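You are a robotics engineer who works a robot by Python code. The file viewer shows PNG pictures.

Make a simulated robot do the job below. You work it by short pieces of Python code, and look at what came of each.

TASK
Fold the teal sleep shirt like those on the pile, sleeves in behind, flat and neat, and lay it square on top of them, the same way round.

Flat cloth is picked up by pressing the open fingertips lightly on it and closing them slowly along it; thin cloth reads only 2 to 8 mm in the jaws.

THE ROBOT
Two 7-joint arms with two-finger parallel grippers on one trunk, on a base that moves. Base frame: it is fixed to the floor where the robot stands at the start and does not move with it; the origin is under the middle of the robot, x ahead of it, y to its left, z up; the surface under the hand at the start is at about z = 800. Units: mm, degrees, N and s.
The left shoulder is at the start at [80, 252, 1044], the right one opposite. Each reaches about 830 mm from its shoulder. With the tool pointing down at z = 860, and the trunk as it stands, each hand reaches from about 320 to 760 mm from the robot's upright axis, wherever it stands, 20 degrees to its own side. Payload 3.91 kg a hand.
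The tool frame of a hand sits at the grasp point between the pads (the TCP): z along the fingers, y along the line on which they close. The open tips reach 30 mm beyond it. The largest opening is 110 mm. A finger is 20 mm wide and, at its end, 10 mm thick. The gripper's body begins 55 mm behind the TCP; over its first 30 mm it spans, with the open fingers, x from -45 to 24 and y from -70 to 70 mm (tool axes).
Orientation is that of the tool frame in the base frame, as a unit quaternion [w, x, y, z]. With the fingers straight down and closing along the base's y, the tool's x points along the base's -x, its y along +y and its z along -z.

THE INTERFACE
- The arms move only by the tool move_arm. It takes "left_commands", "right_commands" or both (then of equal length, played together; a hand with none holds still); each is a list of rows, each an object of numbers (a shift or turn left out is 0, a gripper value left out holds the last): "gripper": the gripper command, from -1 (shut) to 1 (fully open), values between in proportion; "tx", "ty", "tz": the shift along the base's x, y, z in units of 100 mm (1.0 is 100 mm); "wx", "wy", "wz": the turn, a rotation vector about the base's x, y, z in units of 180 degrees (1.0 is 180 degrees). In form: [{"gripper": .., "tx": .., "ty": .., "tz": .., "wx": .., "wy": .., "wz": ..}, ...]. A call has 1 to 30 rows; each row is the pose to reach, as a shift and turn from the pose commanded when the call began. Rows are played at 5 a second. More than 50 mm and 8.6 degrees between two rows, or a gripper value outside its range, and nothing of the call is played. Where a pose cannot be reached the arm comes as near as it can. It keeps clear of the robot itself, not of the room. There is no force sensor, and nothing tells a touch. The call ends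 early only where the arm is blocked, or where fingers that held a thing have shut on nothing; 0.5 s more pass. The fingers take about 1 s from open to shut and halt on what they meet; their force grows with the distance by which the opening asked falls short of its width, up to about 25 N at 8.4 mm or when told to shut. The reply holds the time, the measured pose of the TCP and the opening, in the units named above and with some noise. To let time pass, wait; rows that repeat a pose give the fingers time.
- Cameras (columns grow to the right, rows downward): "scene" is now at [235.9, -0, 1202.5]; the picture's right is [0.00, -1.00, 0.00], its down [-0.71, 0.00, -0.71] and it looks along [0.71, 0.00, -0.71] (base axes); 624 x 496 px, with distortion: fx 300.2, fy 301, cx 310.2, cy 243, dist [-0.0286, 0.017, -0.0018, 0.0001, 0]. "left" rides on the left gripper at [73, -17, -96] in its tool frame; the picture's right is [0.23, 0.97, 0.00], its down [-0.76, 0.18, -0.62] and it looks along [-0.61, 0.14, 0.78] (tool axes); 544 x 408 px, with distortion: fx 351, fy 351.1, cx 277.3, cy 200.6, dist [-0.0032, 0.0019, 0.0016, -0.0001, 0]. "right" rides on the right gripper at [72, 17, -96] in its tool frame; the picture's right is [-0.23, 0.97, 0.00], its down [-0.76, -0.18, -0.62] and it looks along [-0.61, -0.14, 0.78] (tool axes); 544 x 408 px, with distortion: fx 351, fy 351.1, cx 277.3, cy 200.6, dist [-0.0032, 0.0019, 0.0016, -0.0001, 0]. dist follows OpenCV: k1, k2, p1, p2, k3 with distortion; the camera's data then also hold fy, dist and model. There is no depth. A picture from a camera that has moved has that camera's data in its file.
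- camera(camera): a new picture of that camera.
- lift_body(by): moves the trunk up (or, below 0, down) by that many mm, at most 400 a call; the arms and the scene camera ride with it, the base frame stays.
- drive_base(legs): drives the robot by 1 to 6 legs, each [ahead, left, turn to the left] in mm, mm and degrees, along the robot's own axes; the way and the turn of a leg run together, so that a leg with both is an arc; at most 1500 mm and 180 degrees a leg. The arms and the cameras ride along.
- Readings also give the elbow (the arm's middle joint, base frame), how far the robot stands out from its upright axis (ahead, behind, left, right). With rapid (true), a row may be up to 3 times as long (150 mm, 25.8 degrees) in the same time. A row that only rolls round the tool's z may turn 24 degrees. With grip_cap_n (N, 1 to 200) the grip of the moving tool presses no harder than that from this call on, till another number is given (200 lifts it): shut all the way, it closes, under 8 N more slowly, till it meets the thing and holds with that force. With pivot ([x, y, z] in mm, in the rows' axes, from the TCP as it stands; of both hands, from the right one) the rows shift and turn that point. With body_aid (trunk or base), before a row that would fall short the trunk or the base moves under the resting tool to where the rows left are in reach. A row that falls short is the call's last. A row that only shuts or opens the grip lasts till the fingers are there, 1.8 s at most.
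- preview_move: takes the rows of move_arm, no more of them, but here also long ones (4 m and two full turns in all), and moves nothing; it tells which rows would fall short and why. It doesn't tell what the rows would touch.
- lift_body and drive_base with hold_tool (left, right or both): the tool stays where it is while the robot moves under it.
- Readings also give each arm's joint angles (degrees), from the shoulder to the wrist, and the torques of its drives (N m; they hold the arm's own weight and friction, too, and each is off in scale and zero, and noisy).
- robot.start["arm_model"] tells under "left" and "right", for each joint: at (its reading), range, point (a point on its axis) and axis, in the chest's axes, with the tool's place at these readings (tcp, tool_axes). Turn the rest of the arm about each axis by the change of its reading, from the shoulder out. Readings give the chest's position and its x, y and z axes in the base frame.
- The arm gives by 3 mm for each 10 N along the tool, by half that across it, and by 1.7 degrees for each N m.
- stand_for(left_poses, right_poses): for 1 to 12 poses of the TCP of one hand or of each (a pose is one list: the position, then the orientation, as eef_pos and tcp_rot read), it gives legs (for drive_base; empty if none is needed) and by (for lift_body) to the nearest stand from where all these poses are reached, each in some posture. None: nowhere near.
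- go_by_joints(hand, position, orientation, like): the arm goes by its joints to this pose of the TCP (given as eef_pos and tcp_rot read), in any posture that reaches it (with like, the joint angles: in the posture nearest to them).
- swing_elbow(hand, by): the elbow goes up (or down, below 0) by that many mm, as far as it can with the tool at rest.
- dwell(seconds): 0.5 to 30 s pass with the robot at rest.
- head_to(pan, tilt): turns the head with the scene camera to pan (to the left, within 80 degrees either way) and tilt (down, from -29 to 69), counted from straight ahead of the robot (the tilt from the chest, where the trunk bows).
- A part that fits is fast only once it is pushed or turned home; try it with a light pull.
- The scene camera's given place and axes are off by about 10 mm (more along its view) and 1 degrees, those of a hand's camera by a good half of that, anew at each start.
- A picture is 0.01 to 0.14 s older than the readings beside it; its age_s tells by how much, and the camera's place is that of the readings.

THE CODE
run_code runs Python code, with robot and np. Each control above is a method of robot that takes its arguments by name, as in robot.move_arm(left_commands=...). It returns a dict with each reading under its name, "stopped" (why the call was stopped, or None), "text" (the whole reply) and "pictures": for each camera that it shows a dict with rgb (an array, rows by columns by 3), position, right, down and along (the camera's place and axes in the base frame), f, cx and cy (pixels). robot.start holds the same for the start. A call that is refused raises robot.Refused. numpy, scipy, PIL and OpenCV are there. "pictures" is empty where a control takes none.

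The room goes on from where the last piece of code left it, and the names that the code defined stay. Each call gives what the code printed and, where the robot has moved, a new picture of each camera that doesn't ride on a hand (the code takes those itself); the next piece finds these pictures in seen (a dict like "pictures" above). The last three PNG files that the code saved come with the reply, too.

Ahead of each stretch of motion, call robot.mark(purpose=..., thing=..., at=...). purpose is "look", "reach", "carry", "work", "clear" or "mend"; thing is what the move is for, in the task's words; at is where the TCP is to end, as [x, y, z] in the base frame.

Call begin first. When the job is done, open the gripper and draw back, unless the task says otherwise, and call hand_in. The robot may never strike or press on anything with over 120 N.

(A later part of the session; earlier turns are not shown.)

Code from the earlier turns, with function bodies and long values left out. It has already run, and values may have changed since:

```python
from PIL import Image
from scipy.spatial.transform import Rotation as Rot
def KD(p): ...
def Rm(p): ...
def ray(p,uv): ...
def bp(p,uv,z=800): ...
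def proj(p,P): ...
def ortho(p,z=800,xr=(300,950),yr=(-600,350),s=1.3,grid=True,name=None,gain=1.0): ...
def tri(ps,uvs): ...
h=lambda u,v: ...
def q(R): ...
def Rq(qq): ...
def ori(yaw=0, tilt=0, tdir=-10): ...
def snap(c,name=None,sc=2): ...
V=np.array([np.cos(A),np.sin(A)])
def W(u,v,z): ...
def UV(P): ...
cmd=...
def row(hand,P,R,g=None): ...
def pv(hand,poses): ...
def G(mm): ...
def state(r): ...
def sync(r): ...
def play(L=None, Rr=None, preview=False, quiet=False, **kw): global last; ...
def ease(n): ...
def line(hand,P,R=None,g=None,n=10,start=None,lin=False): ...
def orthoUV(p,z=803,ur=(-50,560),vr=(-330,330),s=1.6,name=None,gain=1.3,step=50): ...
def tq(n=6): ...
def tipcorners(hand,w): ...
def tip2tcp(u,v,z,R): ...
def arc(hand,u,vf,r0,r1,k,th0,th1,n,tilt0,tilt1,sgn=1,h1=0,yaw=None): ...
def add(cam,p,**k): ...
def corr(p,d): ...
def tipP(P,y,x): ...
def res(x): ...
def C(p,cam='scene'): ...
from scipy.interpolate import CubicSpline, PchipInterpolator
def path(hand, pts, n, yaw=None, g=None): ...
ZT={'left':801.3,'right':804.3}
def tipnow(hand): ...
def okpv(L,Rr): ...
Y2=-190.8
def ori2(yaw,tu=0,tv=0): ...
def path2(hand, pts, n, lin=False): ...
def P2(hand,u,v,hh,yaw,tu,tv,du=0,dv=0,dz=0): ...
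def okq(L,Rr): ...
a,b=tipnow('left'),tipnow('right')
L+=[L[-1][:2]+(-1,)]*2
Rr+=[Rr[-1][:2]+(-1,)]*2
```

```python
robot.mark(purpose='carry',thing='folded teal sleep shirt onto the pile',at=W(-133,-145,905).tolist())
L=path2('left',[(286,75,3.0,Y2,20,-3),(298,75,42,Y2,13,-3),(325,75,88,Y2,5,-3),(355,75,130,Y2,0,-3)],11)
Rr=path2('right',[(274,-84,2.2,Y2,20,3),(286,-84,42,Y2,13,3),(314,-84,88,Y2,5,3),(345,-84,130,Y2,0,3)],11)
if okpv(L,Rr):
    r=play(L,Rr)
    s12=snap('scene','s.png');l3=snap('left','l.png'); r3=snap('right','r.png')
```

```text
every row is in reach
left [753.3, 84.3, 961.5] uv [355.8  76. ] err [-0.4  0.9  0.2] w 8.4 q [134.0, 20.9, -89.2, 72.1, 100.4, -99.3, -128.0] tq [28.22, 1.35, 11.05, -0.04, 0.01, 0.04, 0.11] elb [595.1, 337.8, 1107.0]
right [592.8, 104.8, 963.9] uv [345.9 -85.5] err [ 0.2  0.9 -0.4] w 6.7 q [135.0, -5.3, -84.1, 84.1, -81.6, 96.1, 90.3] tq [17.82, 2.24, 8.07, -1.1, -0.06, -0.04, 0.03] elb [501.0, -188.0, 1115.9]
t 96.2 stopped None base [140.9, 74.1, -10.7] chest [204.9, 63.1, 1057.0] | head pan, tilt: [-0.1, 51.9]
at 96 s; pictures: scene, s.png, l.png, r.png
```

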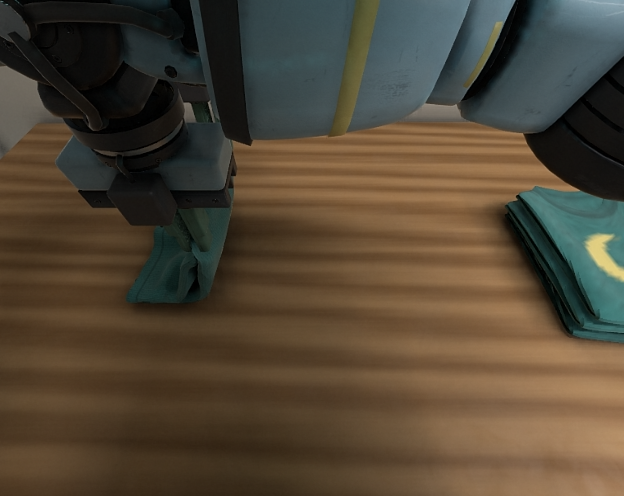

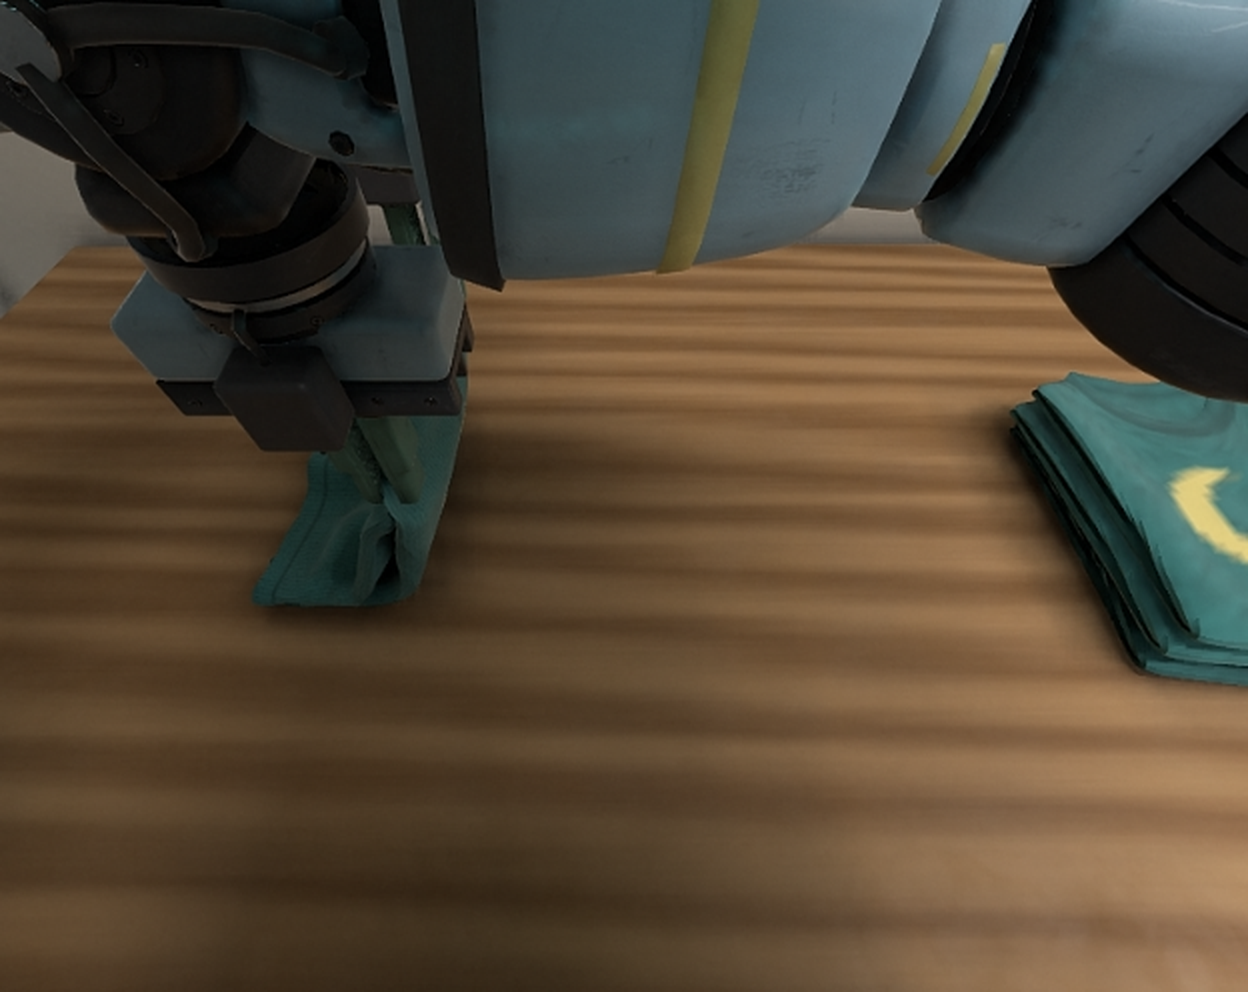

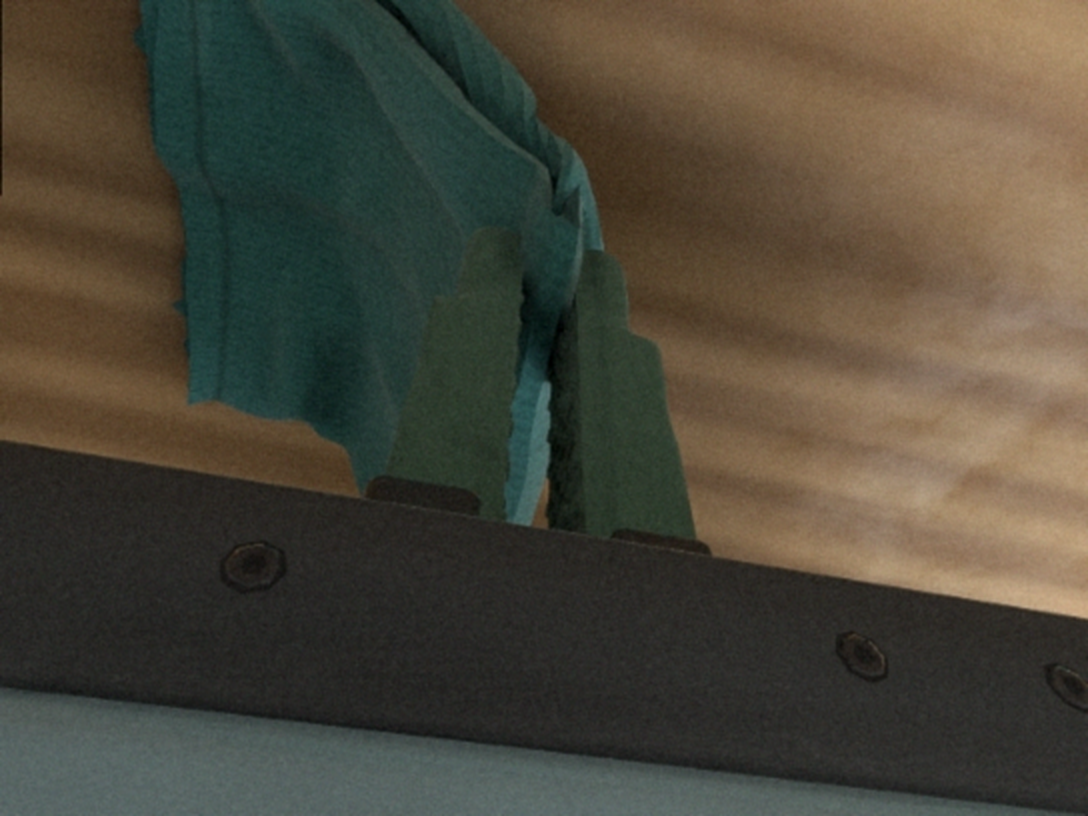

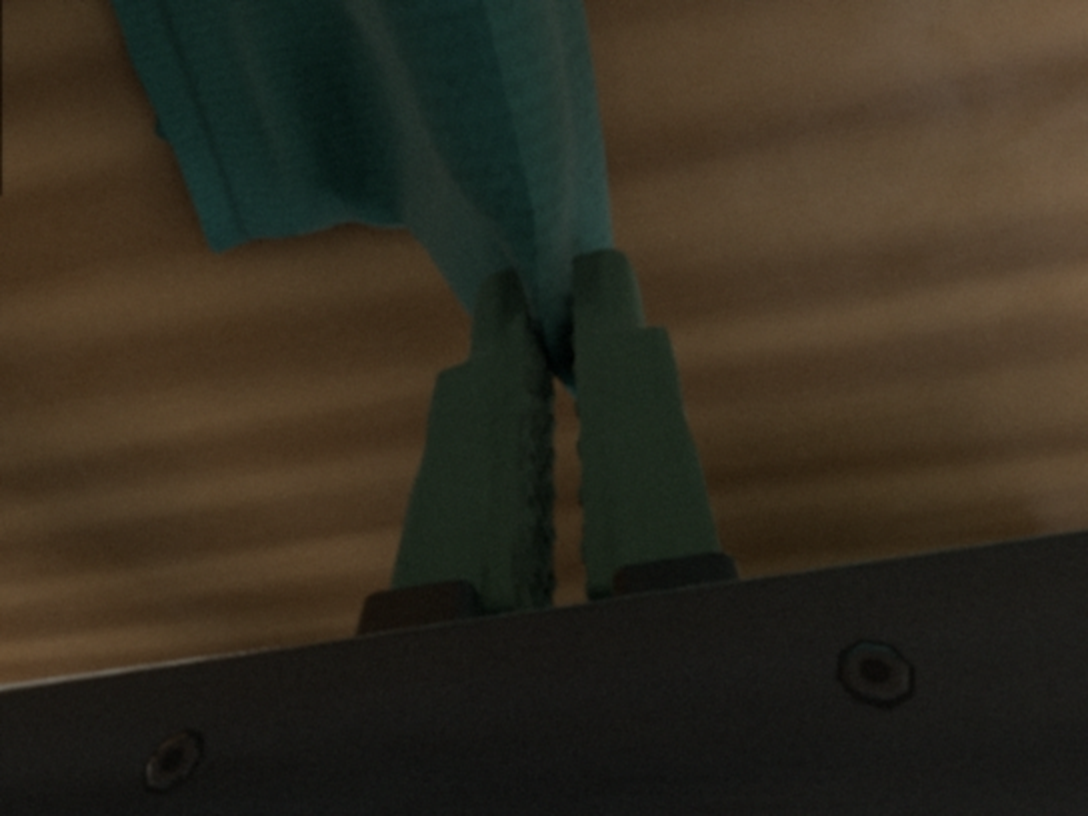

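```python
r=robot.lift_body(by=185); last=r; sync(r); state(r); print(r['chest axes'],r['trunk travel left (down, up)']); print(tipnow('left'),tipnow('right'))
s12=snap('scene','s.png');l3=snap('left','l.png'); r3=snap('right','r.png')
```

```text
left [755.1, 85.3, 1144.3] uv [357.2  77.5] err [0. 0. 0.] w 8.4 q [100.5, 8.5, -62.7, 48.4, 71.9, -111.1, -143.1] tq [31.35, -0.43, 7.64, 2.97, 0.2, -0.12, 0.02] elb [542.2, 279.0, 1246.0]
right [594.1, 104.5, 1147.4] uv [345.8 -84.2] err [0. 0. 0.] w 6.7 q [114.8, -6.9, -89.1, 71.5, -80.7, 92.8, 78.7] tq [19.99, 2.42, 7.27, -1.49, -0.12, -0.08, 0.07] elb [443.0, -167.0, 1313.1]
t 99.3 stopped None base [141.0, 74.1, -10.7] chest [145.3, 74.6, 1245.6] | head pan, tilt: [-0.1, 51.9]
[[0.9605, -0.1818, -0.2108], [0.186, 0.9826, -0.0002], [0.2072, -0.039, 0.9775]] [-494.0, 20.0]
(np.float64(357.12848304368987), np.float64(75.98465638288816), np.float64(313.0408263738375), np.float64(-2.9889748820987987)) (np.float64(345.8680025467994), np.float64(-82.75187938968278), np.float64(313.13483242899156), np.float64(2.761044438510353))
at 100 s; pictures: scene, s.png, l.png, r.png
```

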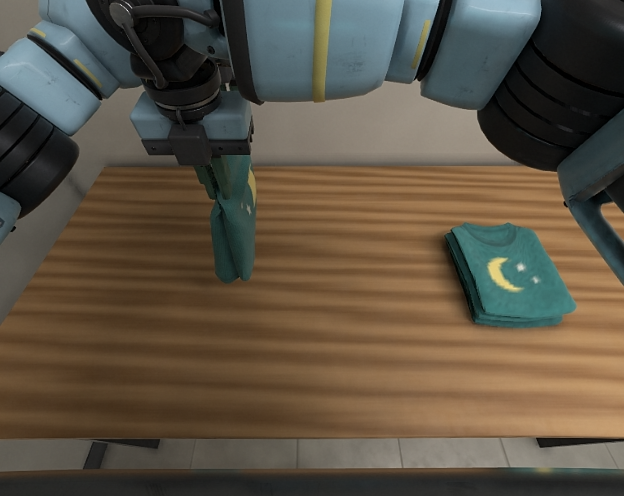

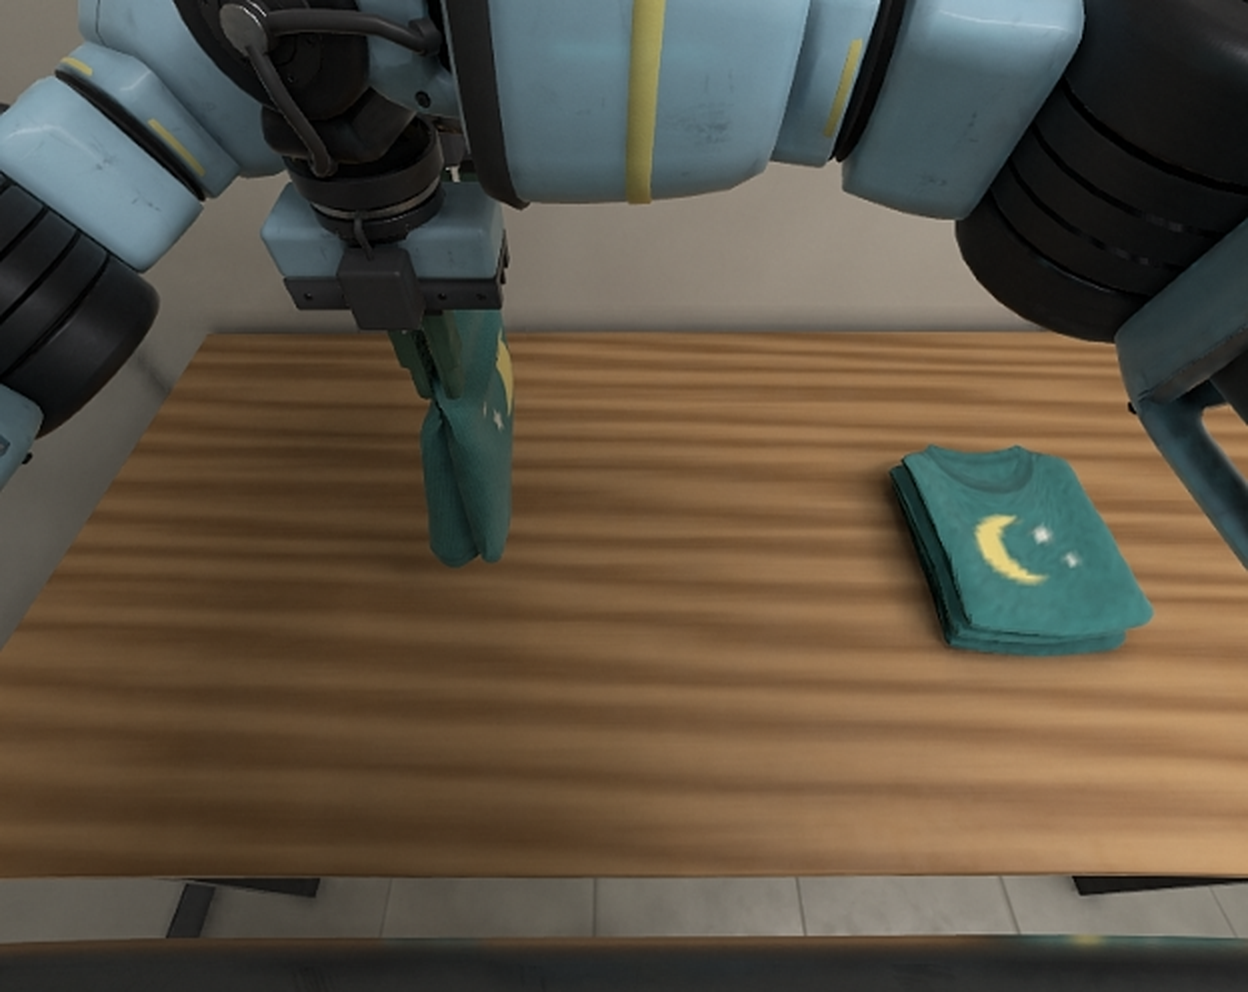

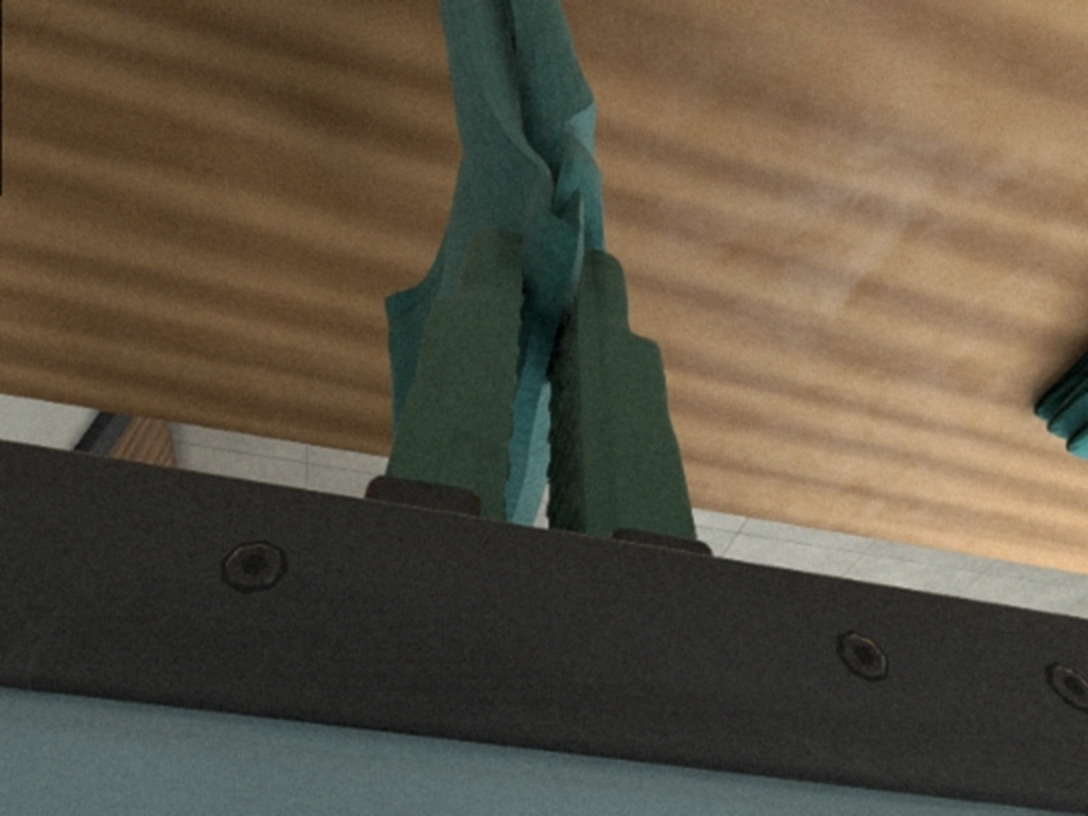

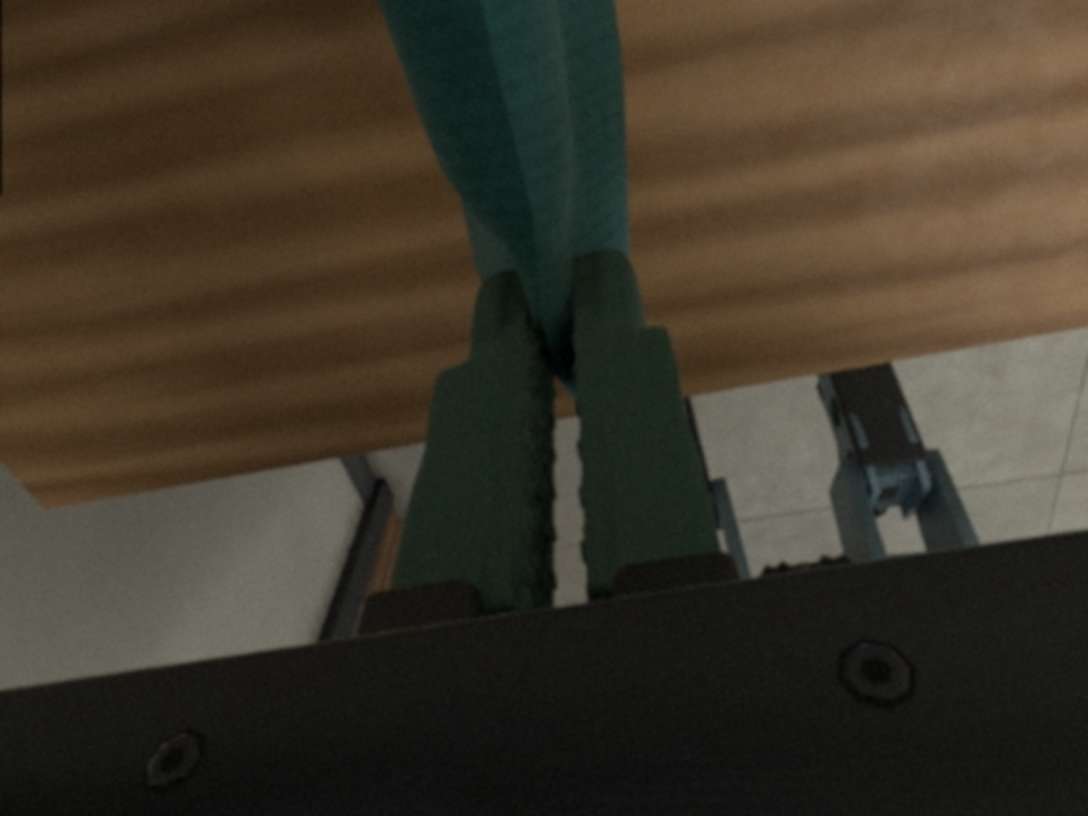

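```python
def pair(cu,cv,hh,psi,tu,s=79.4,e=5.6,g=None,dh=0,dv=0):
    Rz=Rot.from_euler('z',psi,degrees=True); out=[]
    ps_=np.radians(psi)
    for hand,sg in (('left',1),('right',-1)):
        R=Rz*ori2(Y2,tu,-3*sg)
        u=cu+sg*(s*np.sin(ps_)+e); v=cv+sg*(s*np.cos(ps_)+dv)
        out.append((tip2tcp(u,v,ZT[hand]+hh+sg*dh,R),R,None if g is None else float(np.clip(G(g),-1,1))))
    return out
def pairpath(pts,n,lin=False,**k):
    pts=np.array(pts,float); f=PchipInterpolator(np.linspace(0,1,len(pts)),pts); L=[];Rr=[]
    for t in (np.arange(1,n+1)/n if lin else ease(n)):
        a,b=pair(*f(min(t,1)),**k); L.append(a); Rr.append(b)
    return L,Rr
ub,vb=UV(last['robot x, y, heading'][:2]); print(ub,vb)
L,Rr=pairpath([(351.5,-3.4,313,0,0,79.4,5.6),(ub,20,313,90,-8,79.4,3.6)],16)
ok=okpv(L,Rr)
# the later draping, shifted to the present stand
L2,R2=pairpath([(ub,20,313,90,-8,79.4,3.6),(ub,125,300,90,-18,79.4,3.6),(ub,100,255,90,-18,79.4,3.6),(ub,-20,170,90,-28,79.4,3.6),(ub,-128,75,90,-38,79.4,3.6),(ub,-175,95,90,-30,79.4,3.6)],12)
okpv(L+L2,Rr+R2)
```

```text
231.08498604202043 -523.5749604650315
every row is in reach
every row is in reach
at 100 s; pictures: scene
```

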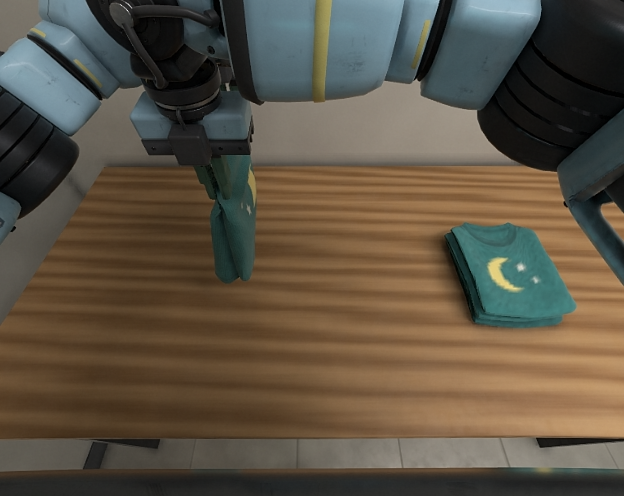

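```python
L,Rr=pairpath([(351.5,-3.4,313,0,0,79.4,5.6),(290,45,313,48,-6,79.4,4.6),(ub,125,313,90,-18,79.4,3.6)],18)
if okpv(L,Rr):
    r=play(L,Rr)
    s13=snap('scene','s.png');l3=snap('left','l.png'); r3=snap('right','r.png')
```

```text
every row is in reach
left [783.2, 37.2, 1144.7] uv [315.2 114.2] err [-1.6 -0.2  1.9] w 7.8 q [96.4, 8.9, -60.1, 59.6, 58.8, -96.3, -48.2] tq [30.76, 1.27, 8.77, 2.79, -0.09, 0.11, 0.09] elb [542.0, 281.9, 1223.0]
right [751.9, -128.6, 1146.9] uv [146.4 114.5] err [-1.2  0.2  1.1] w 6.7 q [111.1, 13.5, -90.4, 60.4, -94.7, 81.2, -42.5] tq [24.2, 0.64, 7.07, -0.77, -0.29, -0.33, 0.06] elb [429.0, -284.8, 1293.2]
t 104.2 stopped None base [140.9, 74.2, -10.7] chest [144.5, 74.7, 1245.6] | head pan, tilt: [-0.1, 51.9]
at 106 s; pictures: scene, s.png, l.png, r.png
```

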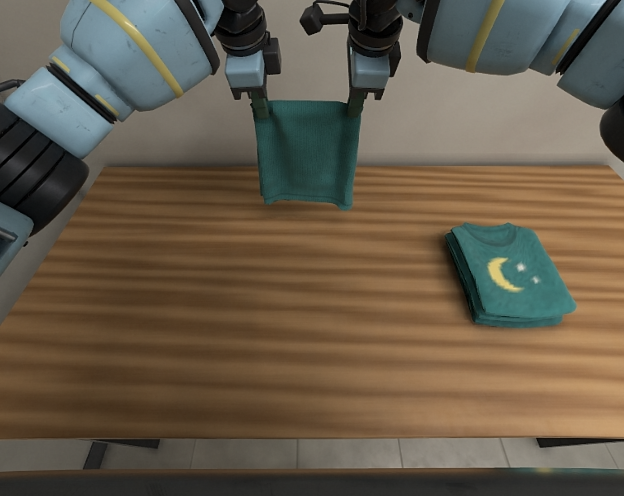

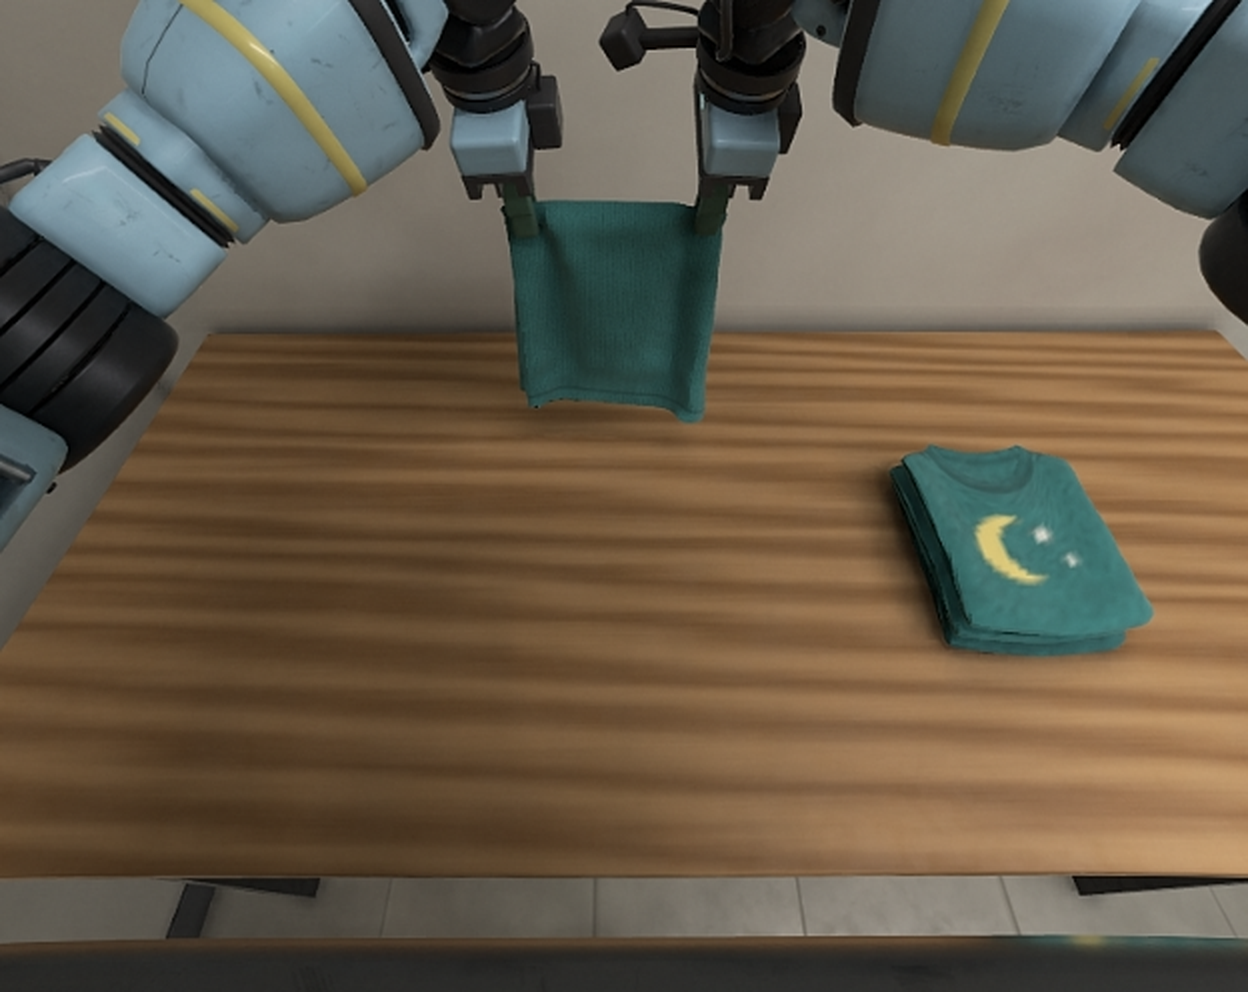

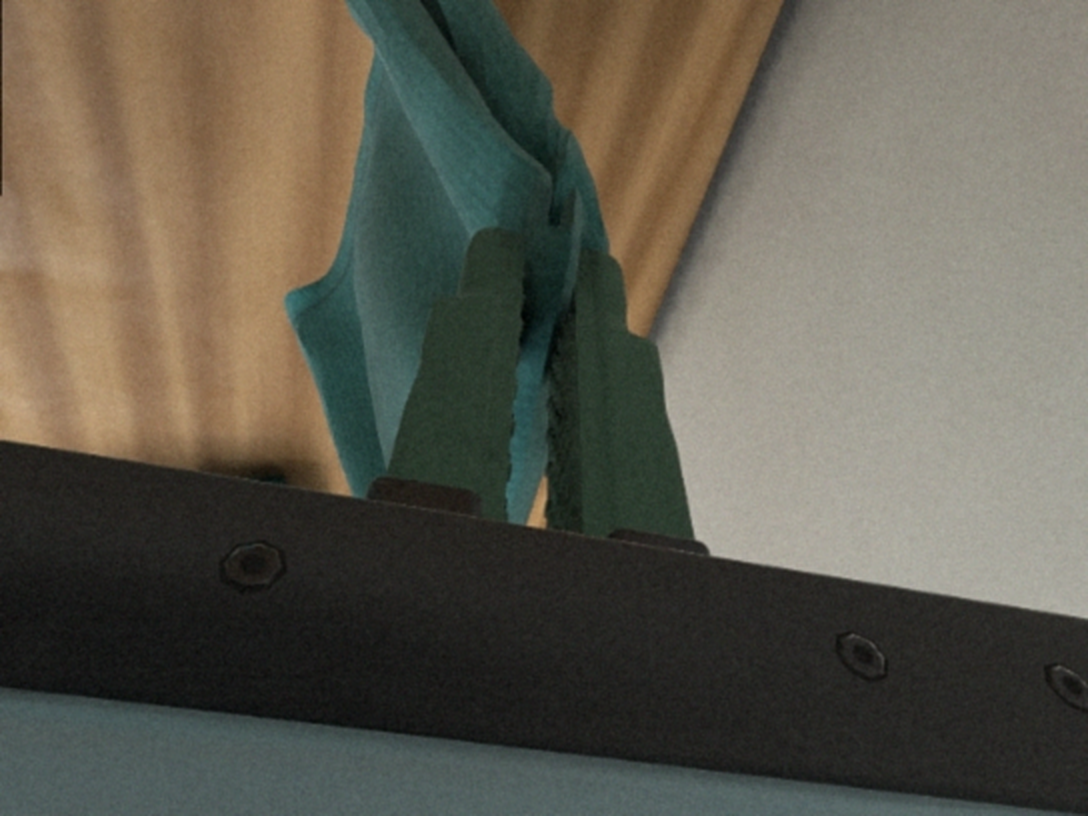

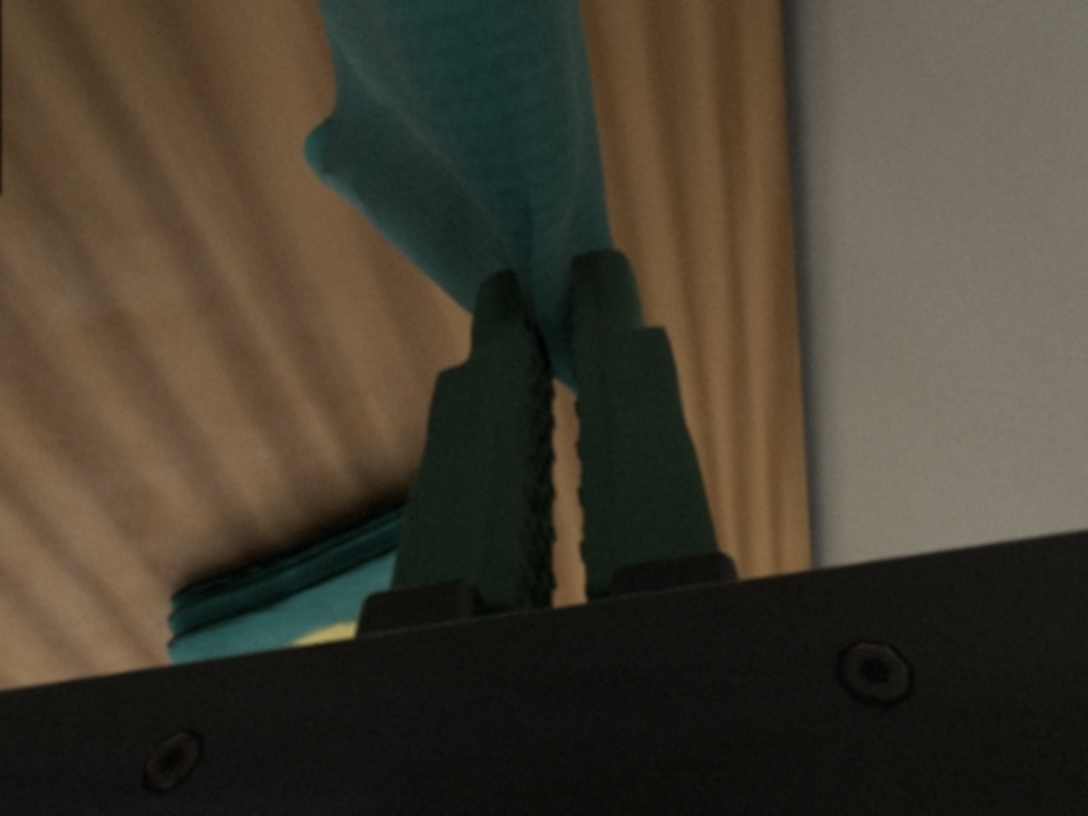

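```python
def onv(p,uv,v):
    d=ray(p,uv); o=p['position']; ov=UV(o)[1]; t=(v-ov)/(d[:,:2]@V); X=o+d*t[:,None]; return np.c_[UV(X),X[:,2]].round()
pc=C(s13)
print(onv(pc,[h(503,207),h(727,207),h(514,300),h(717,300),h(522,388),h(705,410),h(615,402),h(615,202)],122))
print(UV(bp(pc,[h(903,458),h(932,446),h(1019,446),h(1072,462),h(1153,612),h(968,628),h(1060,638)],851)).round())
r=robot.drive_base(legs=[[0,-443,0]]); last=r; sync(r); state(r); print(UV(r['robot x, y, heading'][:2]),tipnow('left'),tipnow('right'))
s14=snap('scene','s.png')
```

```text
[[ 329.  122. 1137.]
 [ 133.  122. 1136.]
 [ 333.  122. 1042.]
 [ 130.  122. 1041.]
 [ 340.  122.  923.]
 [ 125.  122.  886.]
 [ 233.  122.  900.]
 [ 231.  122. 1141.]]
[[-114.   75.]
 [-156.   94.]
 [-264.   93.]
 [-318.   67.]
 [-309. -129.]
 [-116. -144.]
 [-203. -156.]]
left [701.5, -395.9, 1144.7] uv [-125.6  115.1] err [0. 0. 0.] w 7.8 q [96.4, 8.9, -60.1, 59.6, 58.8, -96.4, -48.2] tq [30.91, 0.7, 8.92, 2.67, -0.15, 0.16, 0.11] elb [460.0, -151.1, 1222.9]
right [670.5, -561.6, 1146.7] uv [-294.1  115.7] err [0. 0. 0.] w 6.7 q [111.1, 13.5, -90.3, 60.4, -94.6, 81.1, -42.9] tq [24.0, -0.43, 7.06, -1.07, -0.25, -0.29, 0.0] elb [347.2, -718.3, 1292.0]
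t 110.3 stopped None base [59.8, -361.6, -10.5] chest [62.4, -359.3, 1245.2] | head pan, tilt: [-0.1, 51.9]
[-212.11293184 -521.69464646] (np.float64(-127.14873447018604), np.float64(124.33084281856564), np.float64(314.9104874121049), np.float64(18.014146925832858)) (np.float64(-292.48358608839726), np.float64(125.05350521359371), np.float64(313.95508894639806), np.float64(18.266966140891437))
at 110 s; pictures: scene, s.png
```

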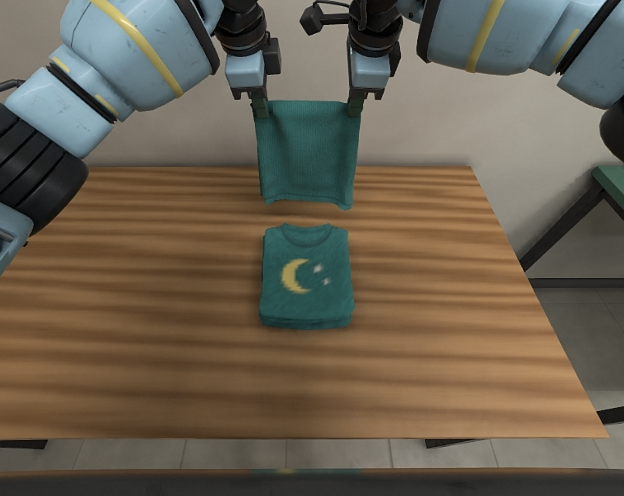

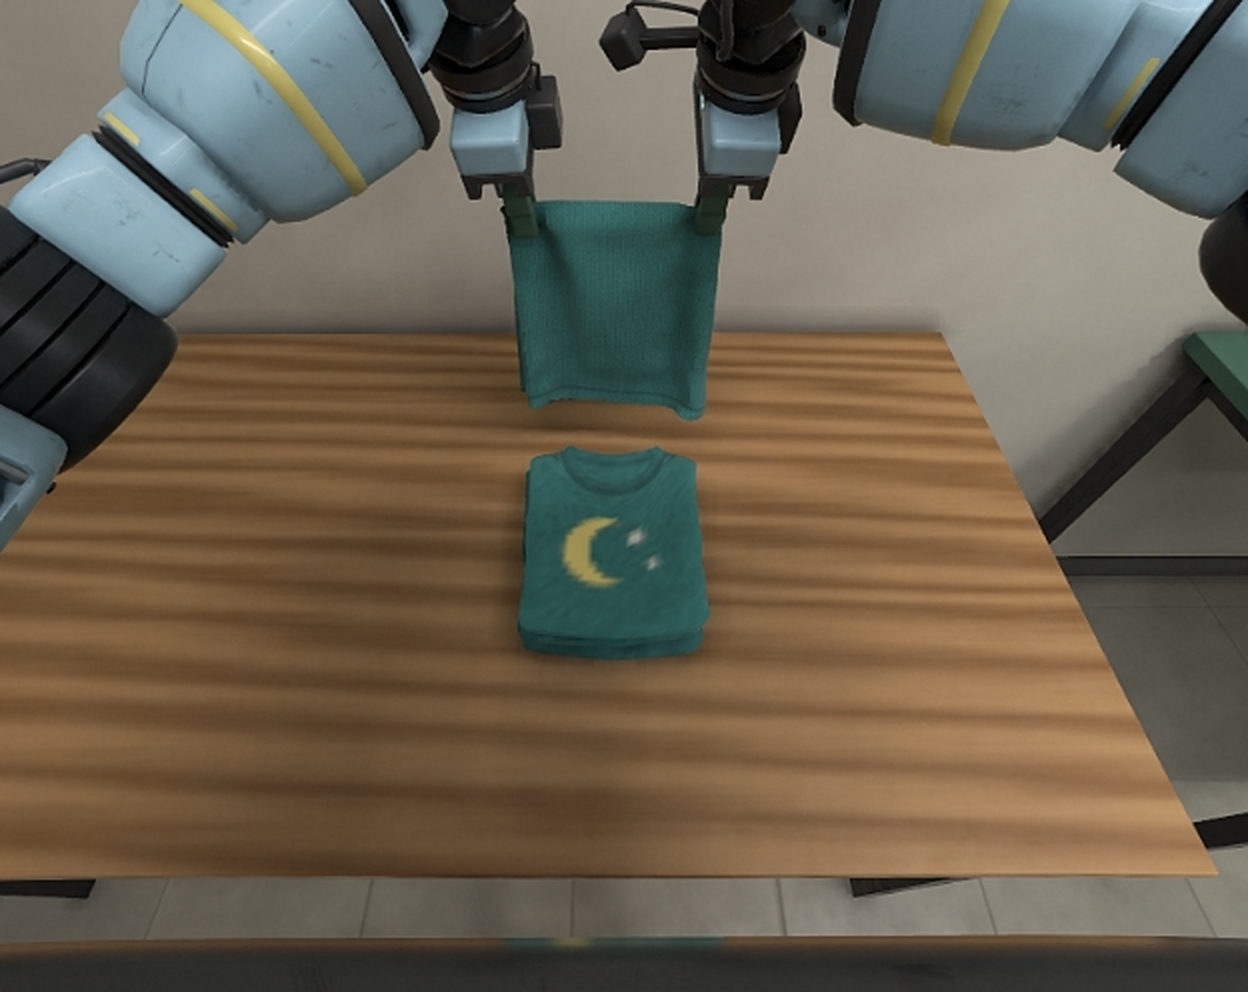

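```python
a_,b_=C(s13),C(s14)
for n,a,b in [('collarL',(932,446),(569,447)),('collarR',(1019,446),(658,447)),('shL',(905,458),(532,461)),('shR',(1072,462),(696,461)),('nearL',(968,627),(522,627)),('nearR',(1153,613),(708,613)),('big',(1041,534),(635,537)),('small',(1071,559),(653,562)),('moonb',(1048,579),(623,581)),('moont',(1017,517),(618,519))]:
    X,e=tri([a_,b_],[h(*a),h(*b)]); print(n,UV(X).round(),X[2],e)
print(onv(b_,[h(503,207),h(727,207),h(514,300),h(717,300),h(522,388),h(705,410),h(615,402),h(615,202)],122))
orthoUV(b_,853,(-360,-70),(-200,150),2.6,name='o.png',gain=1.5,step=20);
```

```text
collarL [-152.   89.] 857.5 [np.float64(0.7), np.float64(0.7)]
collarR [-259.   88.] 857.4 [np.float64(0.8), np.float64(0.8)]
shL [-110.   65.] 862.1 [np.float64(0.4), np.float64(0.4)]
shR [-301.   54.] 870.2 [np.float64(2.2), np.float64(2.2)]
nearL [-116. -141.] 852.1 [np.float64(2.1), np.float64(2.1)]
nearR [-298. -133.] 863.0 [np.float64(2.7), np.float64(2.7)]
big [-229.  -40.] 859.9 [np.float64(0.4), np.float64(0.4)]
small [-247.  -72.] 860.4 [np.float64(0.7), np.float64(0.7)]
moonb [-216.  -92.] 856.4 [np.float64(1.3), np.float64(1.3)]
moont [-211.  -18.] 861.3 [np.float64(0.8), np.float64(0.8)]
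[[-112.  122. 1137.]
 [-307.  122. 1137.]
 [-108.  122. 1042.]
 [-310.  122. 1041.]
 [-101.  122.  924.]
 [-315.  122.  887.]
 [-207.  122.  901.]
 [-209.  122. 1141.]]
at 110 s; pictures: o.png
```

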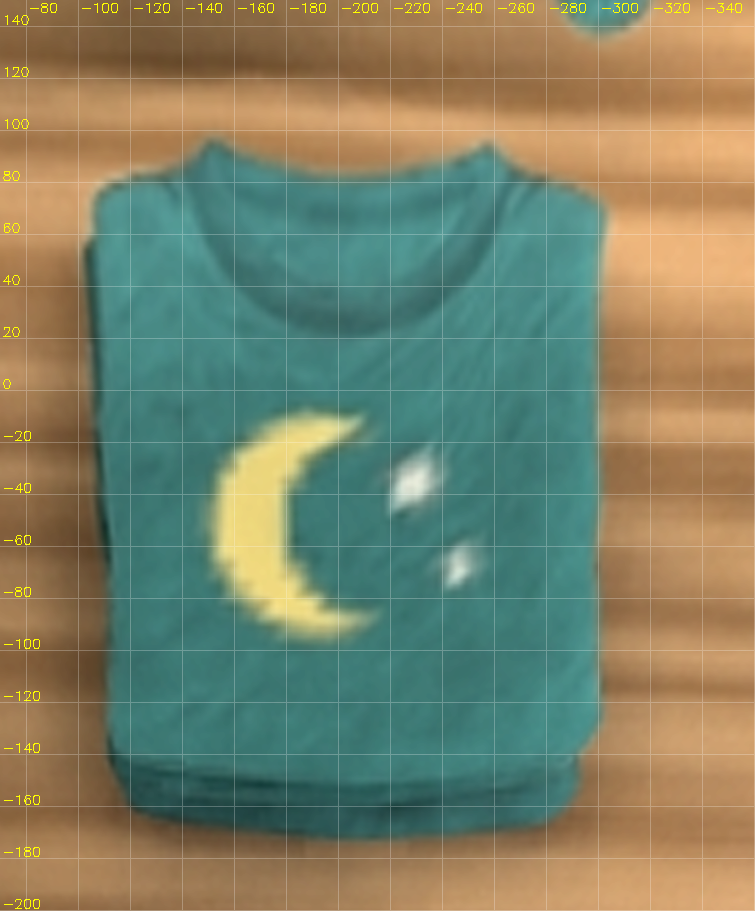

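```python
a,b=tipnow('left'),tipnow('right'); cu0=(a[0]+b[0])/2; e0=(a[0]-b[0])/2-79.4; print(cu0,e0)
print('tip px',(proj(b_,[cmd[k][0]+cmd[k][1].apply([0,-14,30]) for k in ('left','right')])*2+.5).round())
CU=cu0+3.5
L,Rr=pairpath([(cu0,124.7,314,90,-18,79.4,e0),(CU,124,280,90,-18,79.4,e0),(CU,112,259,90,-18,79.4,e0),(CU,68,247,90,-20,79.4,e0),(CU,10,205,90,-24,79.4,e0)],16)
if okpv(L,Rr):
    r=play(L,Rr)
    s15=snap('scene');l3=snap('left','l.png'); r3=snap('right','r.png')
    Image.fromarray(np.clip(s15['rgb'][90:350,190:430]*1.5,0,255).astype(np.uint8)).resize((960,1040),Image.LANCZOS).save('z.png')
```

```text
-209.81616027929164 3.267425809105603
tip px [[523. 241.]
 [708. 238.]]
every row is in reach
left [586.5, -369.8, 1033.5] uv [-121.5   -2.8] err [-0.5  0.7 -0.2] w 7.8 q [77.0, 23.7, -64.1, 102.0, 48.1, -96.4, -25.8] tq [24.75, 1.09, 10.59, 3.21, -0.42, 0.19, 0.14] elb [434.9, -61.0, 1118.9]
right [554.9, -534.1, 1037.4] uv [-288.8   -3. ] err [-0.5  1.9  0.7] w 6.7 q [103.8, 27.2, -97.2, 101.8, -112.8, 74.9, -11.4] tq [20.64, -0.51, 8.7, -0.29, -0.45, -0.13, 0.04] elb [317.0, -790.1, 1246.9]
t 114.6 stopped None base [59.9, -361.4, -10.5] chest [62.8, -358.4, 1245.6] | head pan, tilt: [-0.1, 51.9]
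at 115 s; pictures: scene, l.png, r.png, z.png
```

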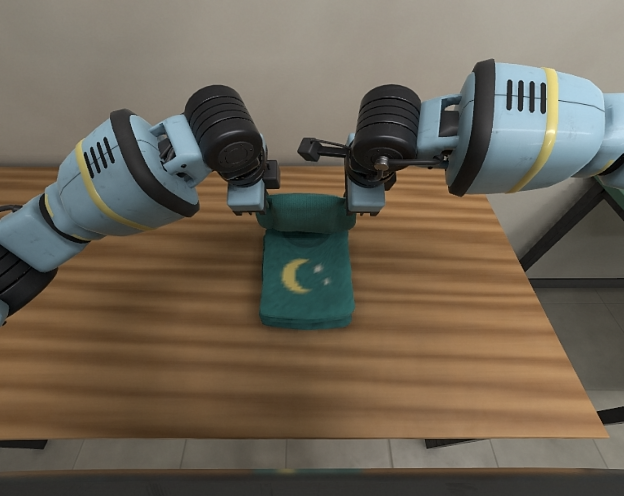

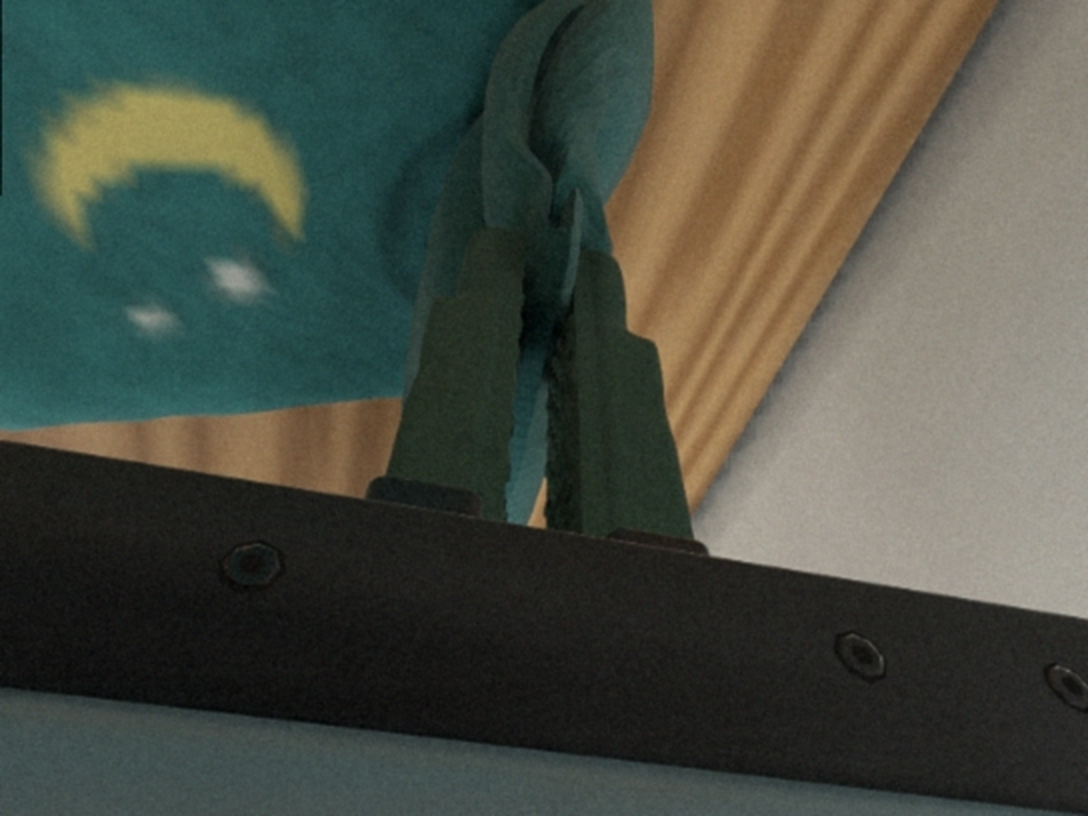

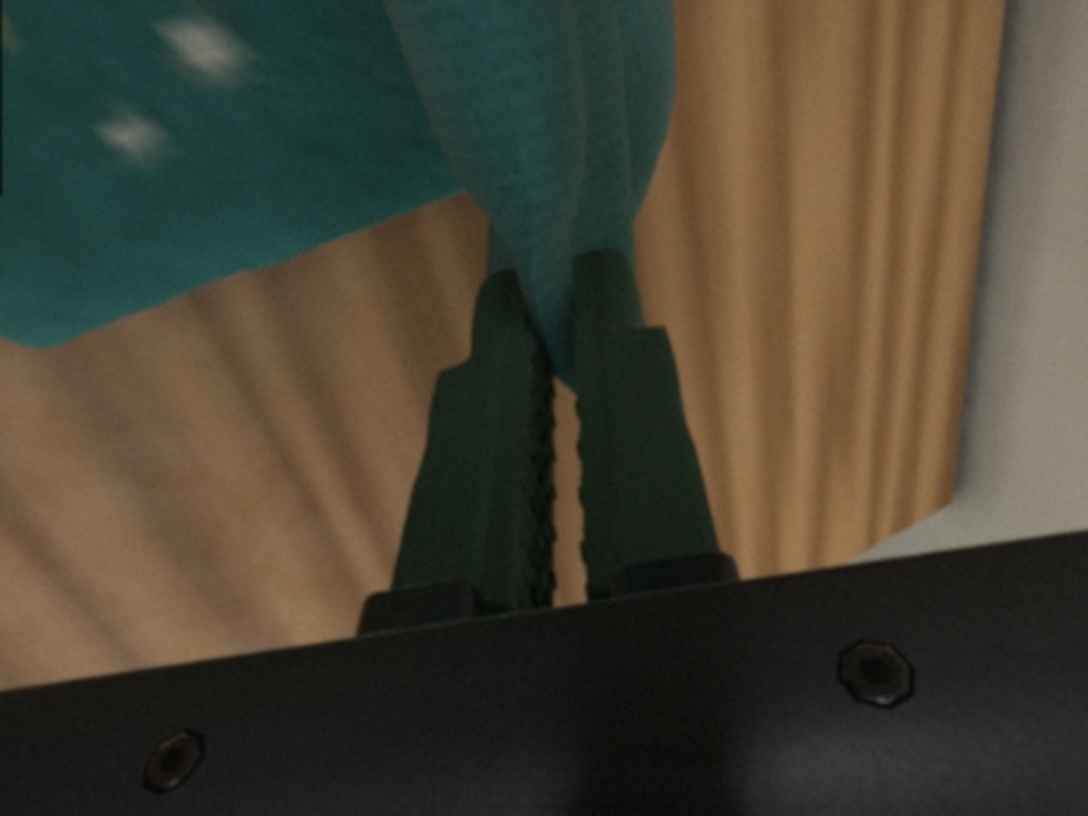

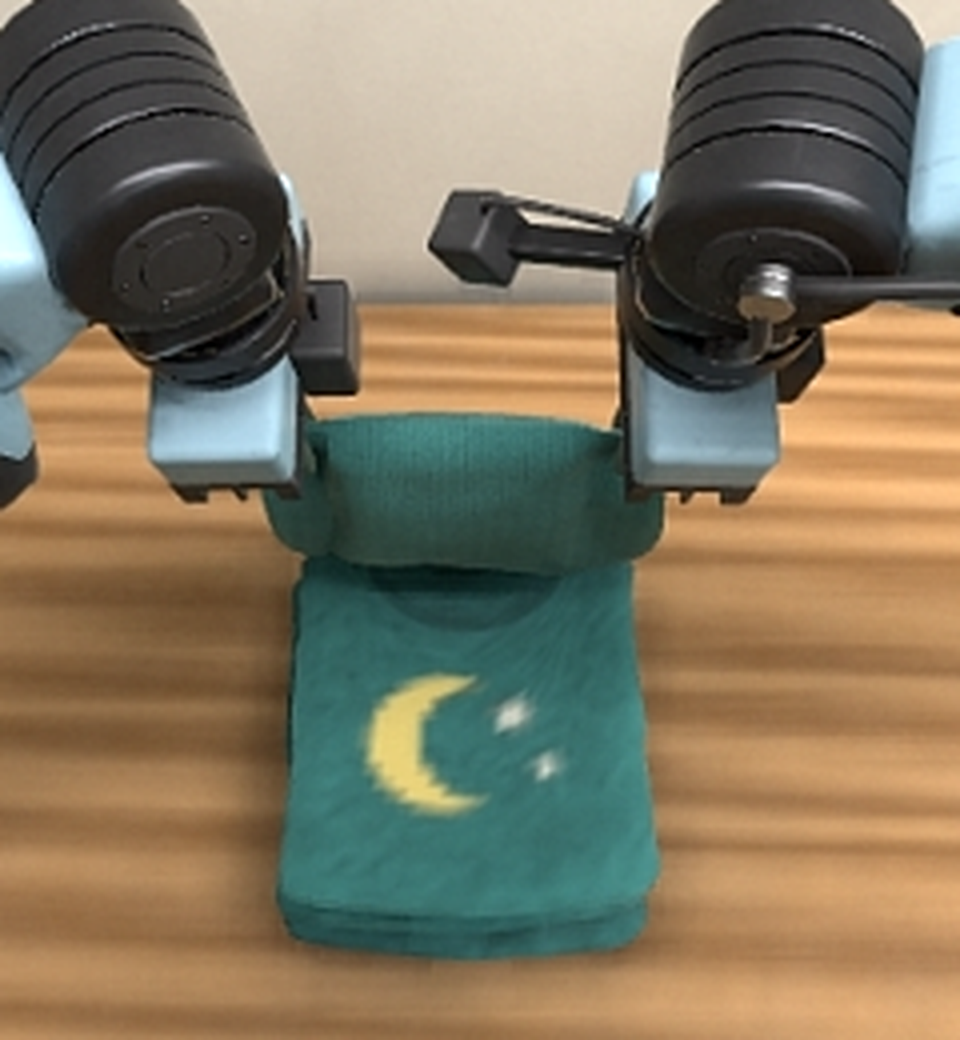

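```python
L,Rr=pairpath([(CU,10,205,90,-24,79.4,e0),(CU,-48,152,90,-30,79.4,e0),(CU,-95,108,90,-35,79.4,e0),(CU,-117,79,90,-38,79.4,e0)],13)
if okpv(L,Rr):
    r=play(L,Rr)
    s15=snap('scene');l3=snap('left'); r3=snap('right')
    Image.fromarray(np.clip(np.hstack([l3['rgb'],r3['rgb']])*1.6,0,255).astype(np.uint8)).resize((1632,612),Image.LANCZOS).save('r.png')
    Image.fromarray(np.clip(s15['rgb'][150:390,190:430]*1.5,0,255).astype(np.uint8)).resize((960,960),Image.LANCZOS).save('z.png')
    orthoUV(C(s15),875,(-360,-70),(-200,150),2.6,name='o.png',gain=1.5,step=20)
```

```text
every row is in reach
left [455.8, -344.1, 903.8] uv [-120.7 -136. ] err [-0.3  1.4 -0.1] w 7.8 q [57.3, 32.1, -82.1, 125.5, 11.8, -91.1, -5.9] tq [17.1, 1.82, 8.74, 4.45, -0.4, -0.08, 0.11] elb [366.9, -5.0, 1033.9]
right [424.1, -509.5, 907.5] uv [-289.1 -136.1] err [-0.4  1.5  0.6] w 6.7 q [88.0, 27.2, -113.5, 125.4, -156.3, 83.9, 21.6] tq [15.67, -0.62, 6.7, 2.98, -0.69, 0.23, 0.04] elb [303.0, -790.0, 1153.8]
t 117.8 stopped None base [59.8, -361.3, -10.5] chest [62.7, -358.4, 1245.5] | head pan, tilt: [-0.1, 51.9]
at 118 s; pictures: scene, r.png, z.png, o.png
```

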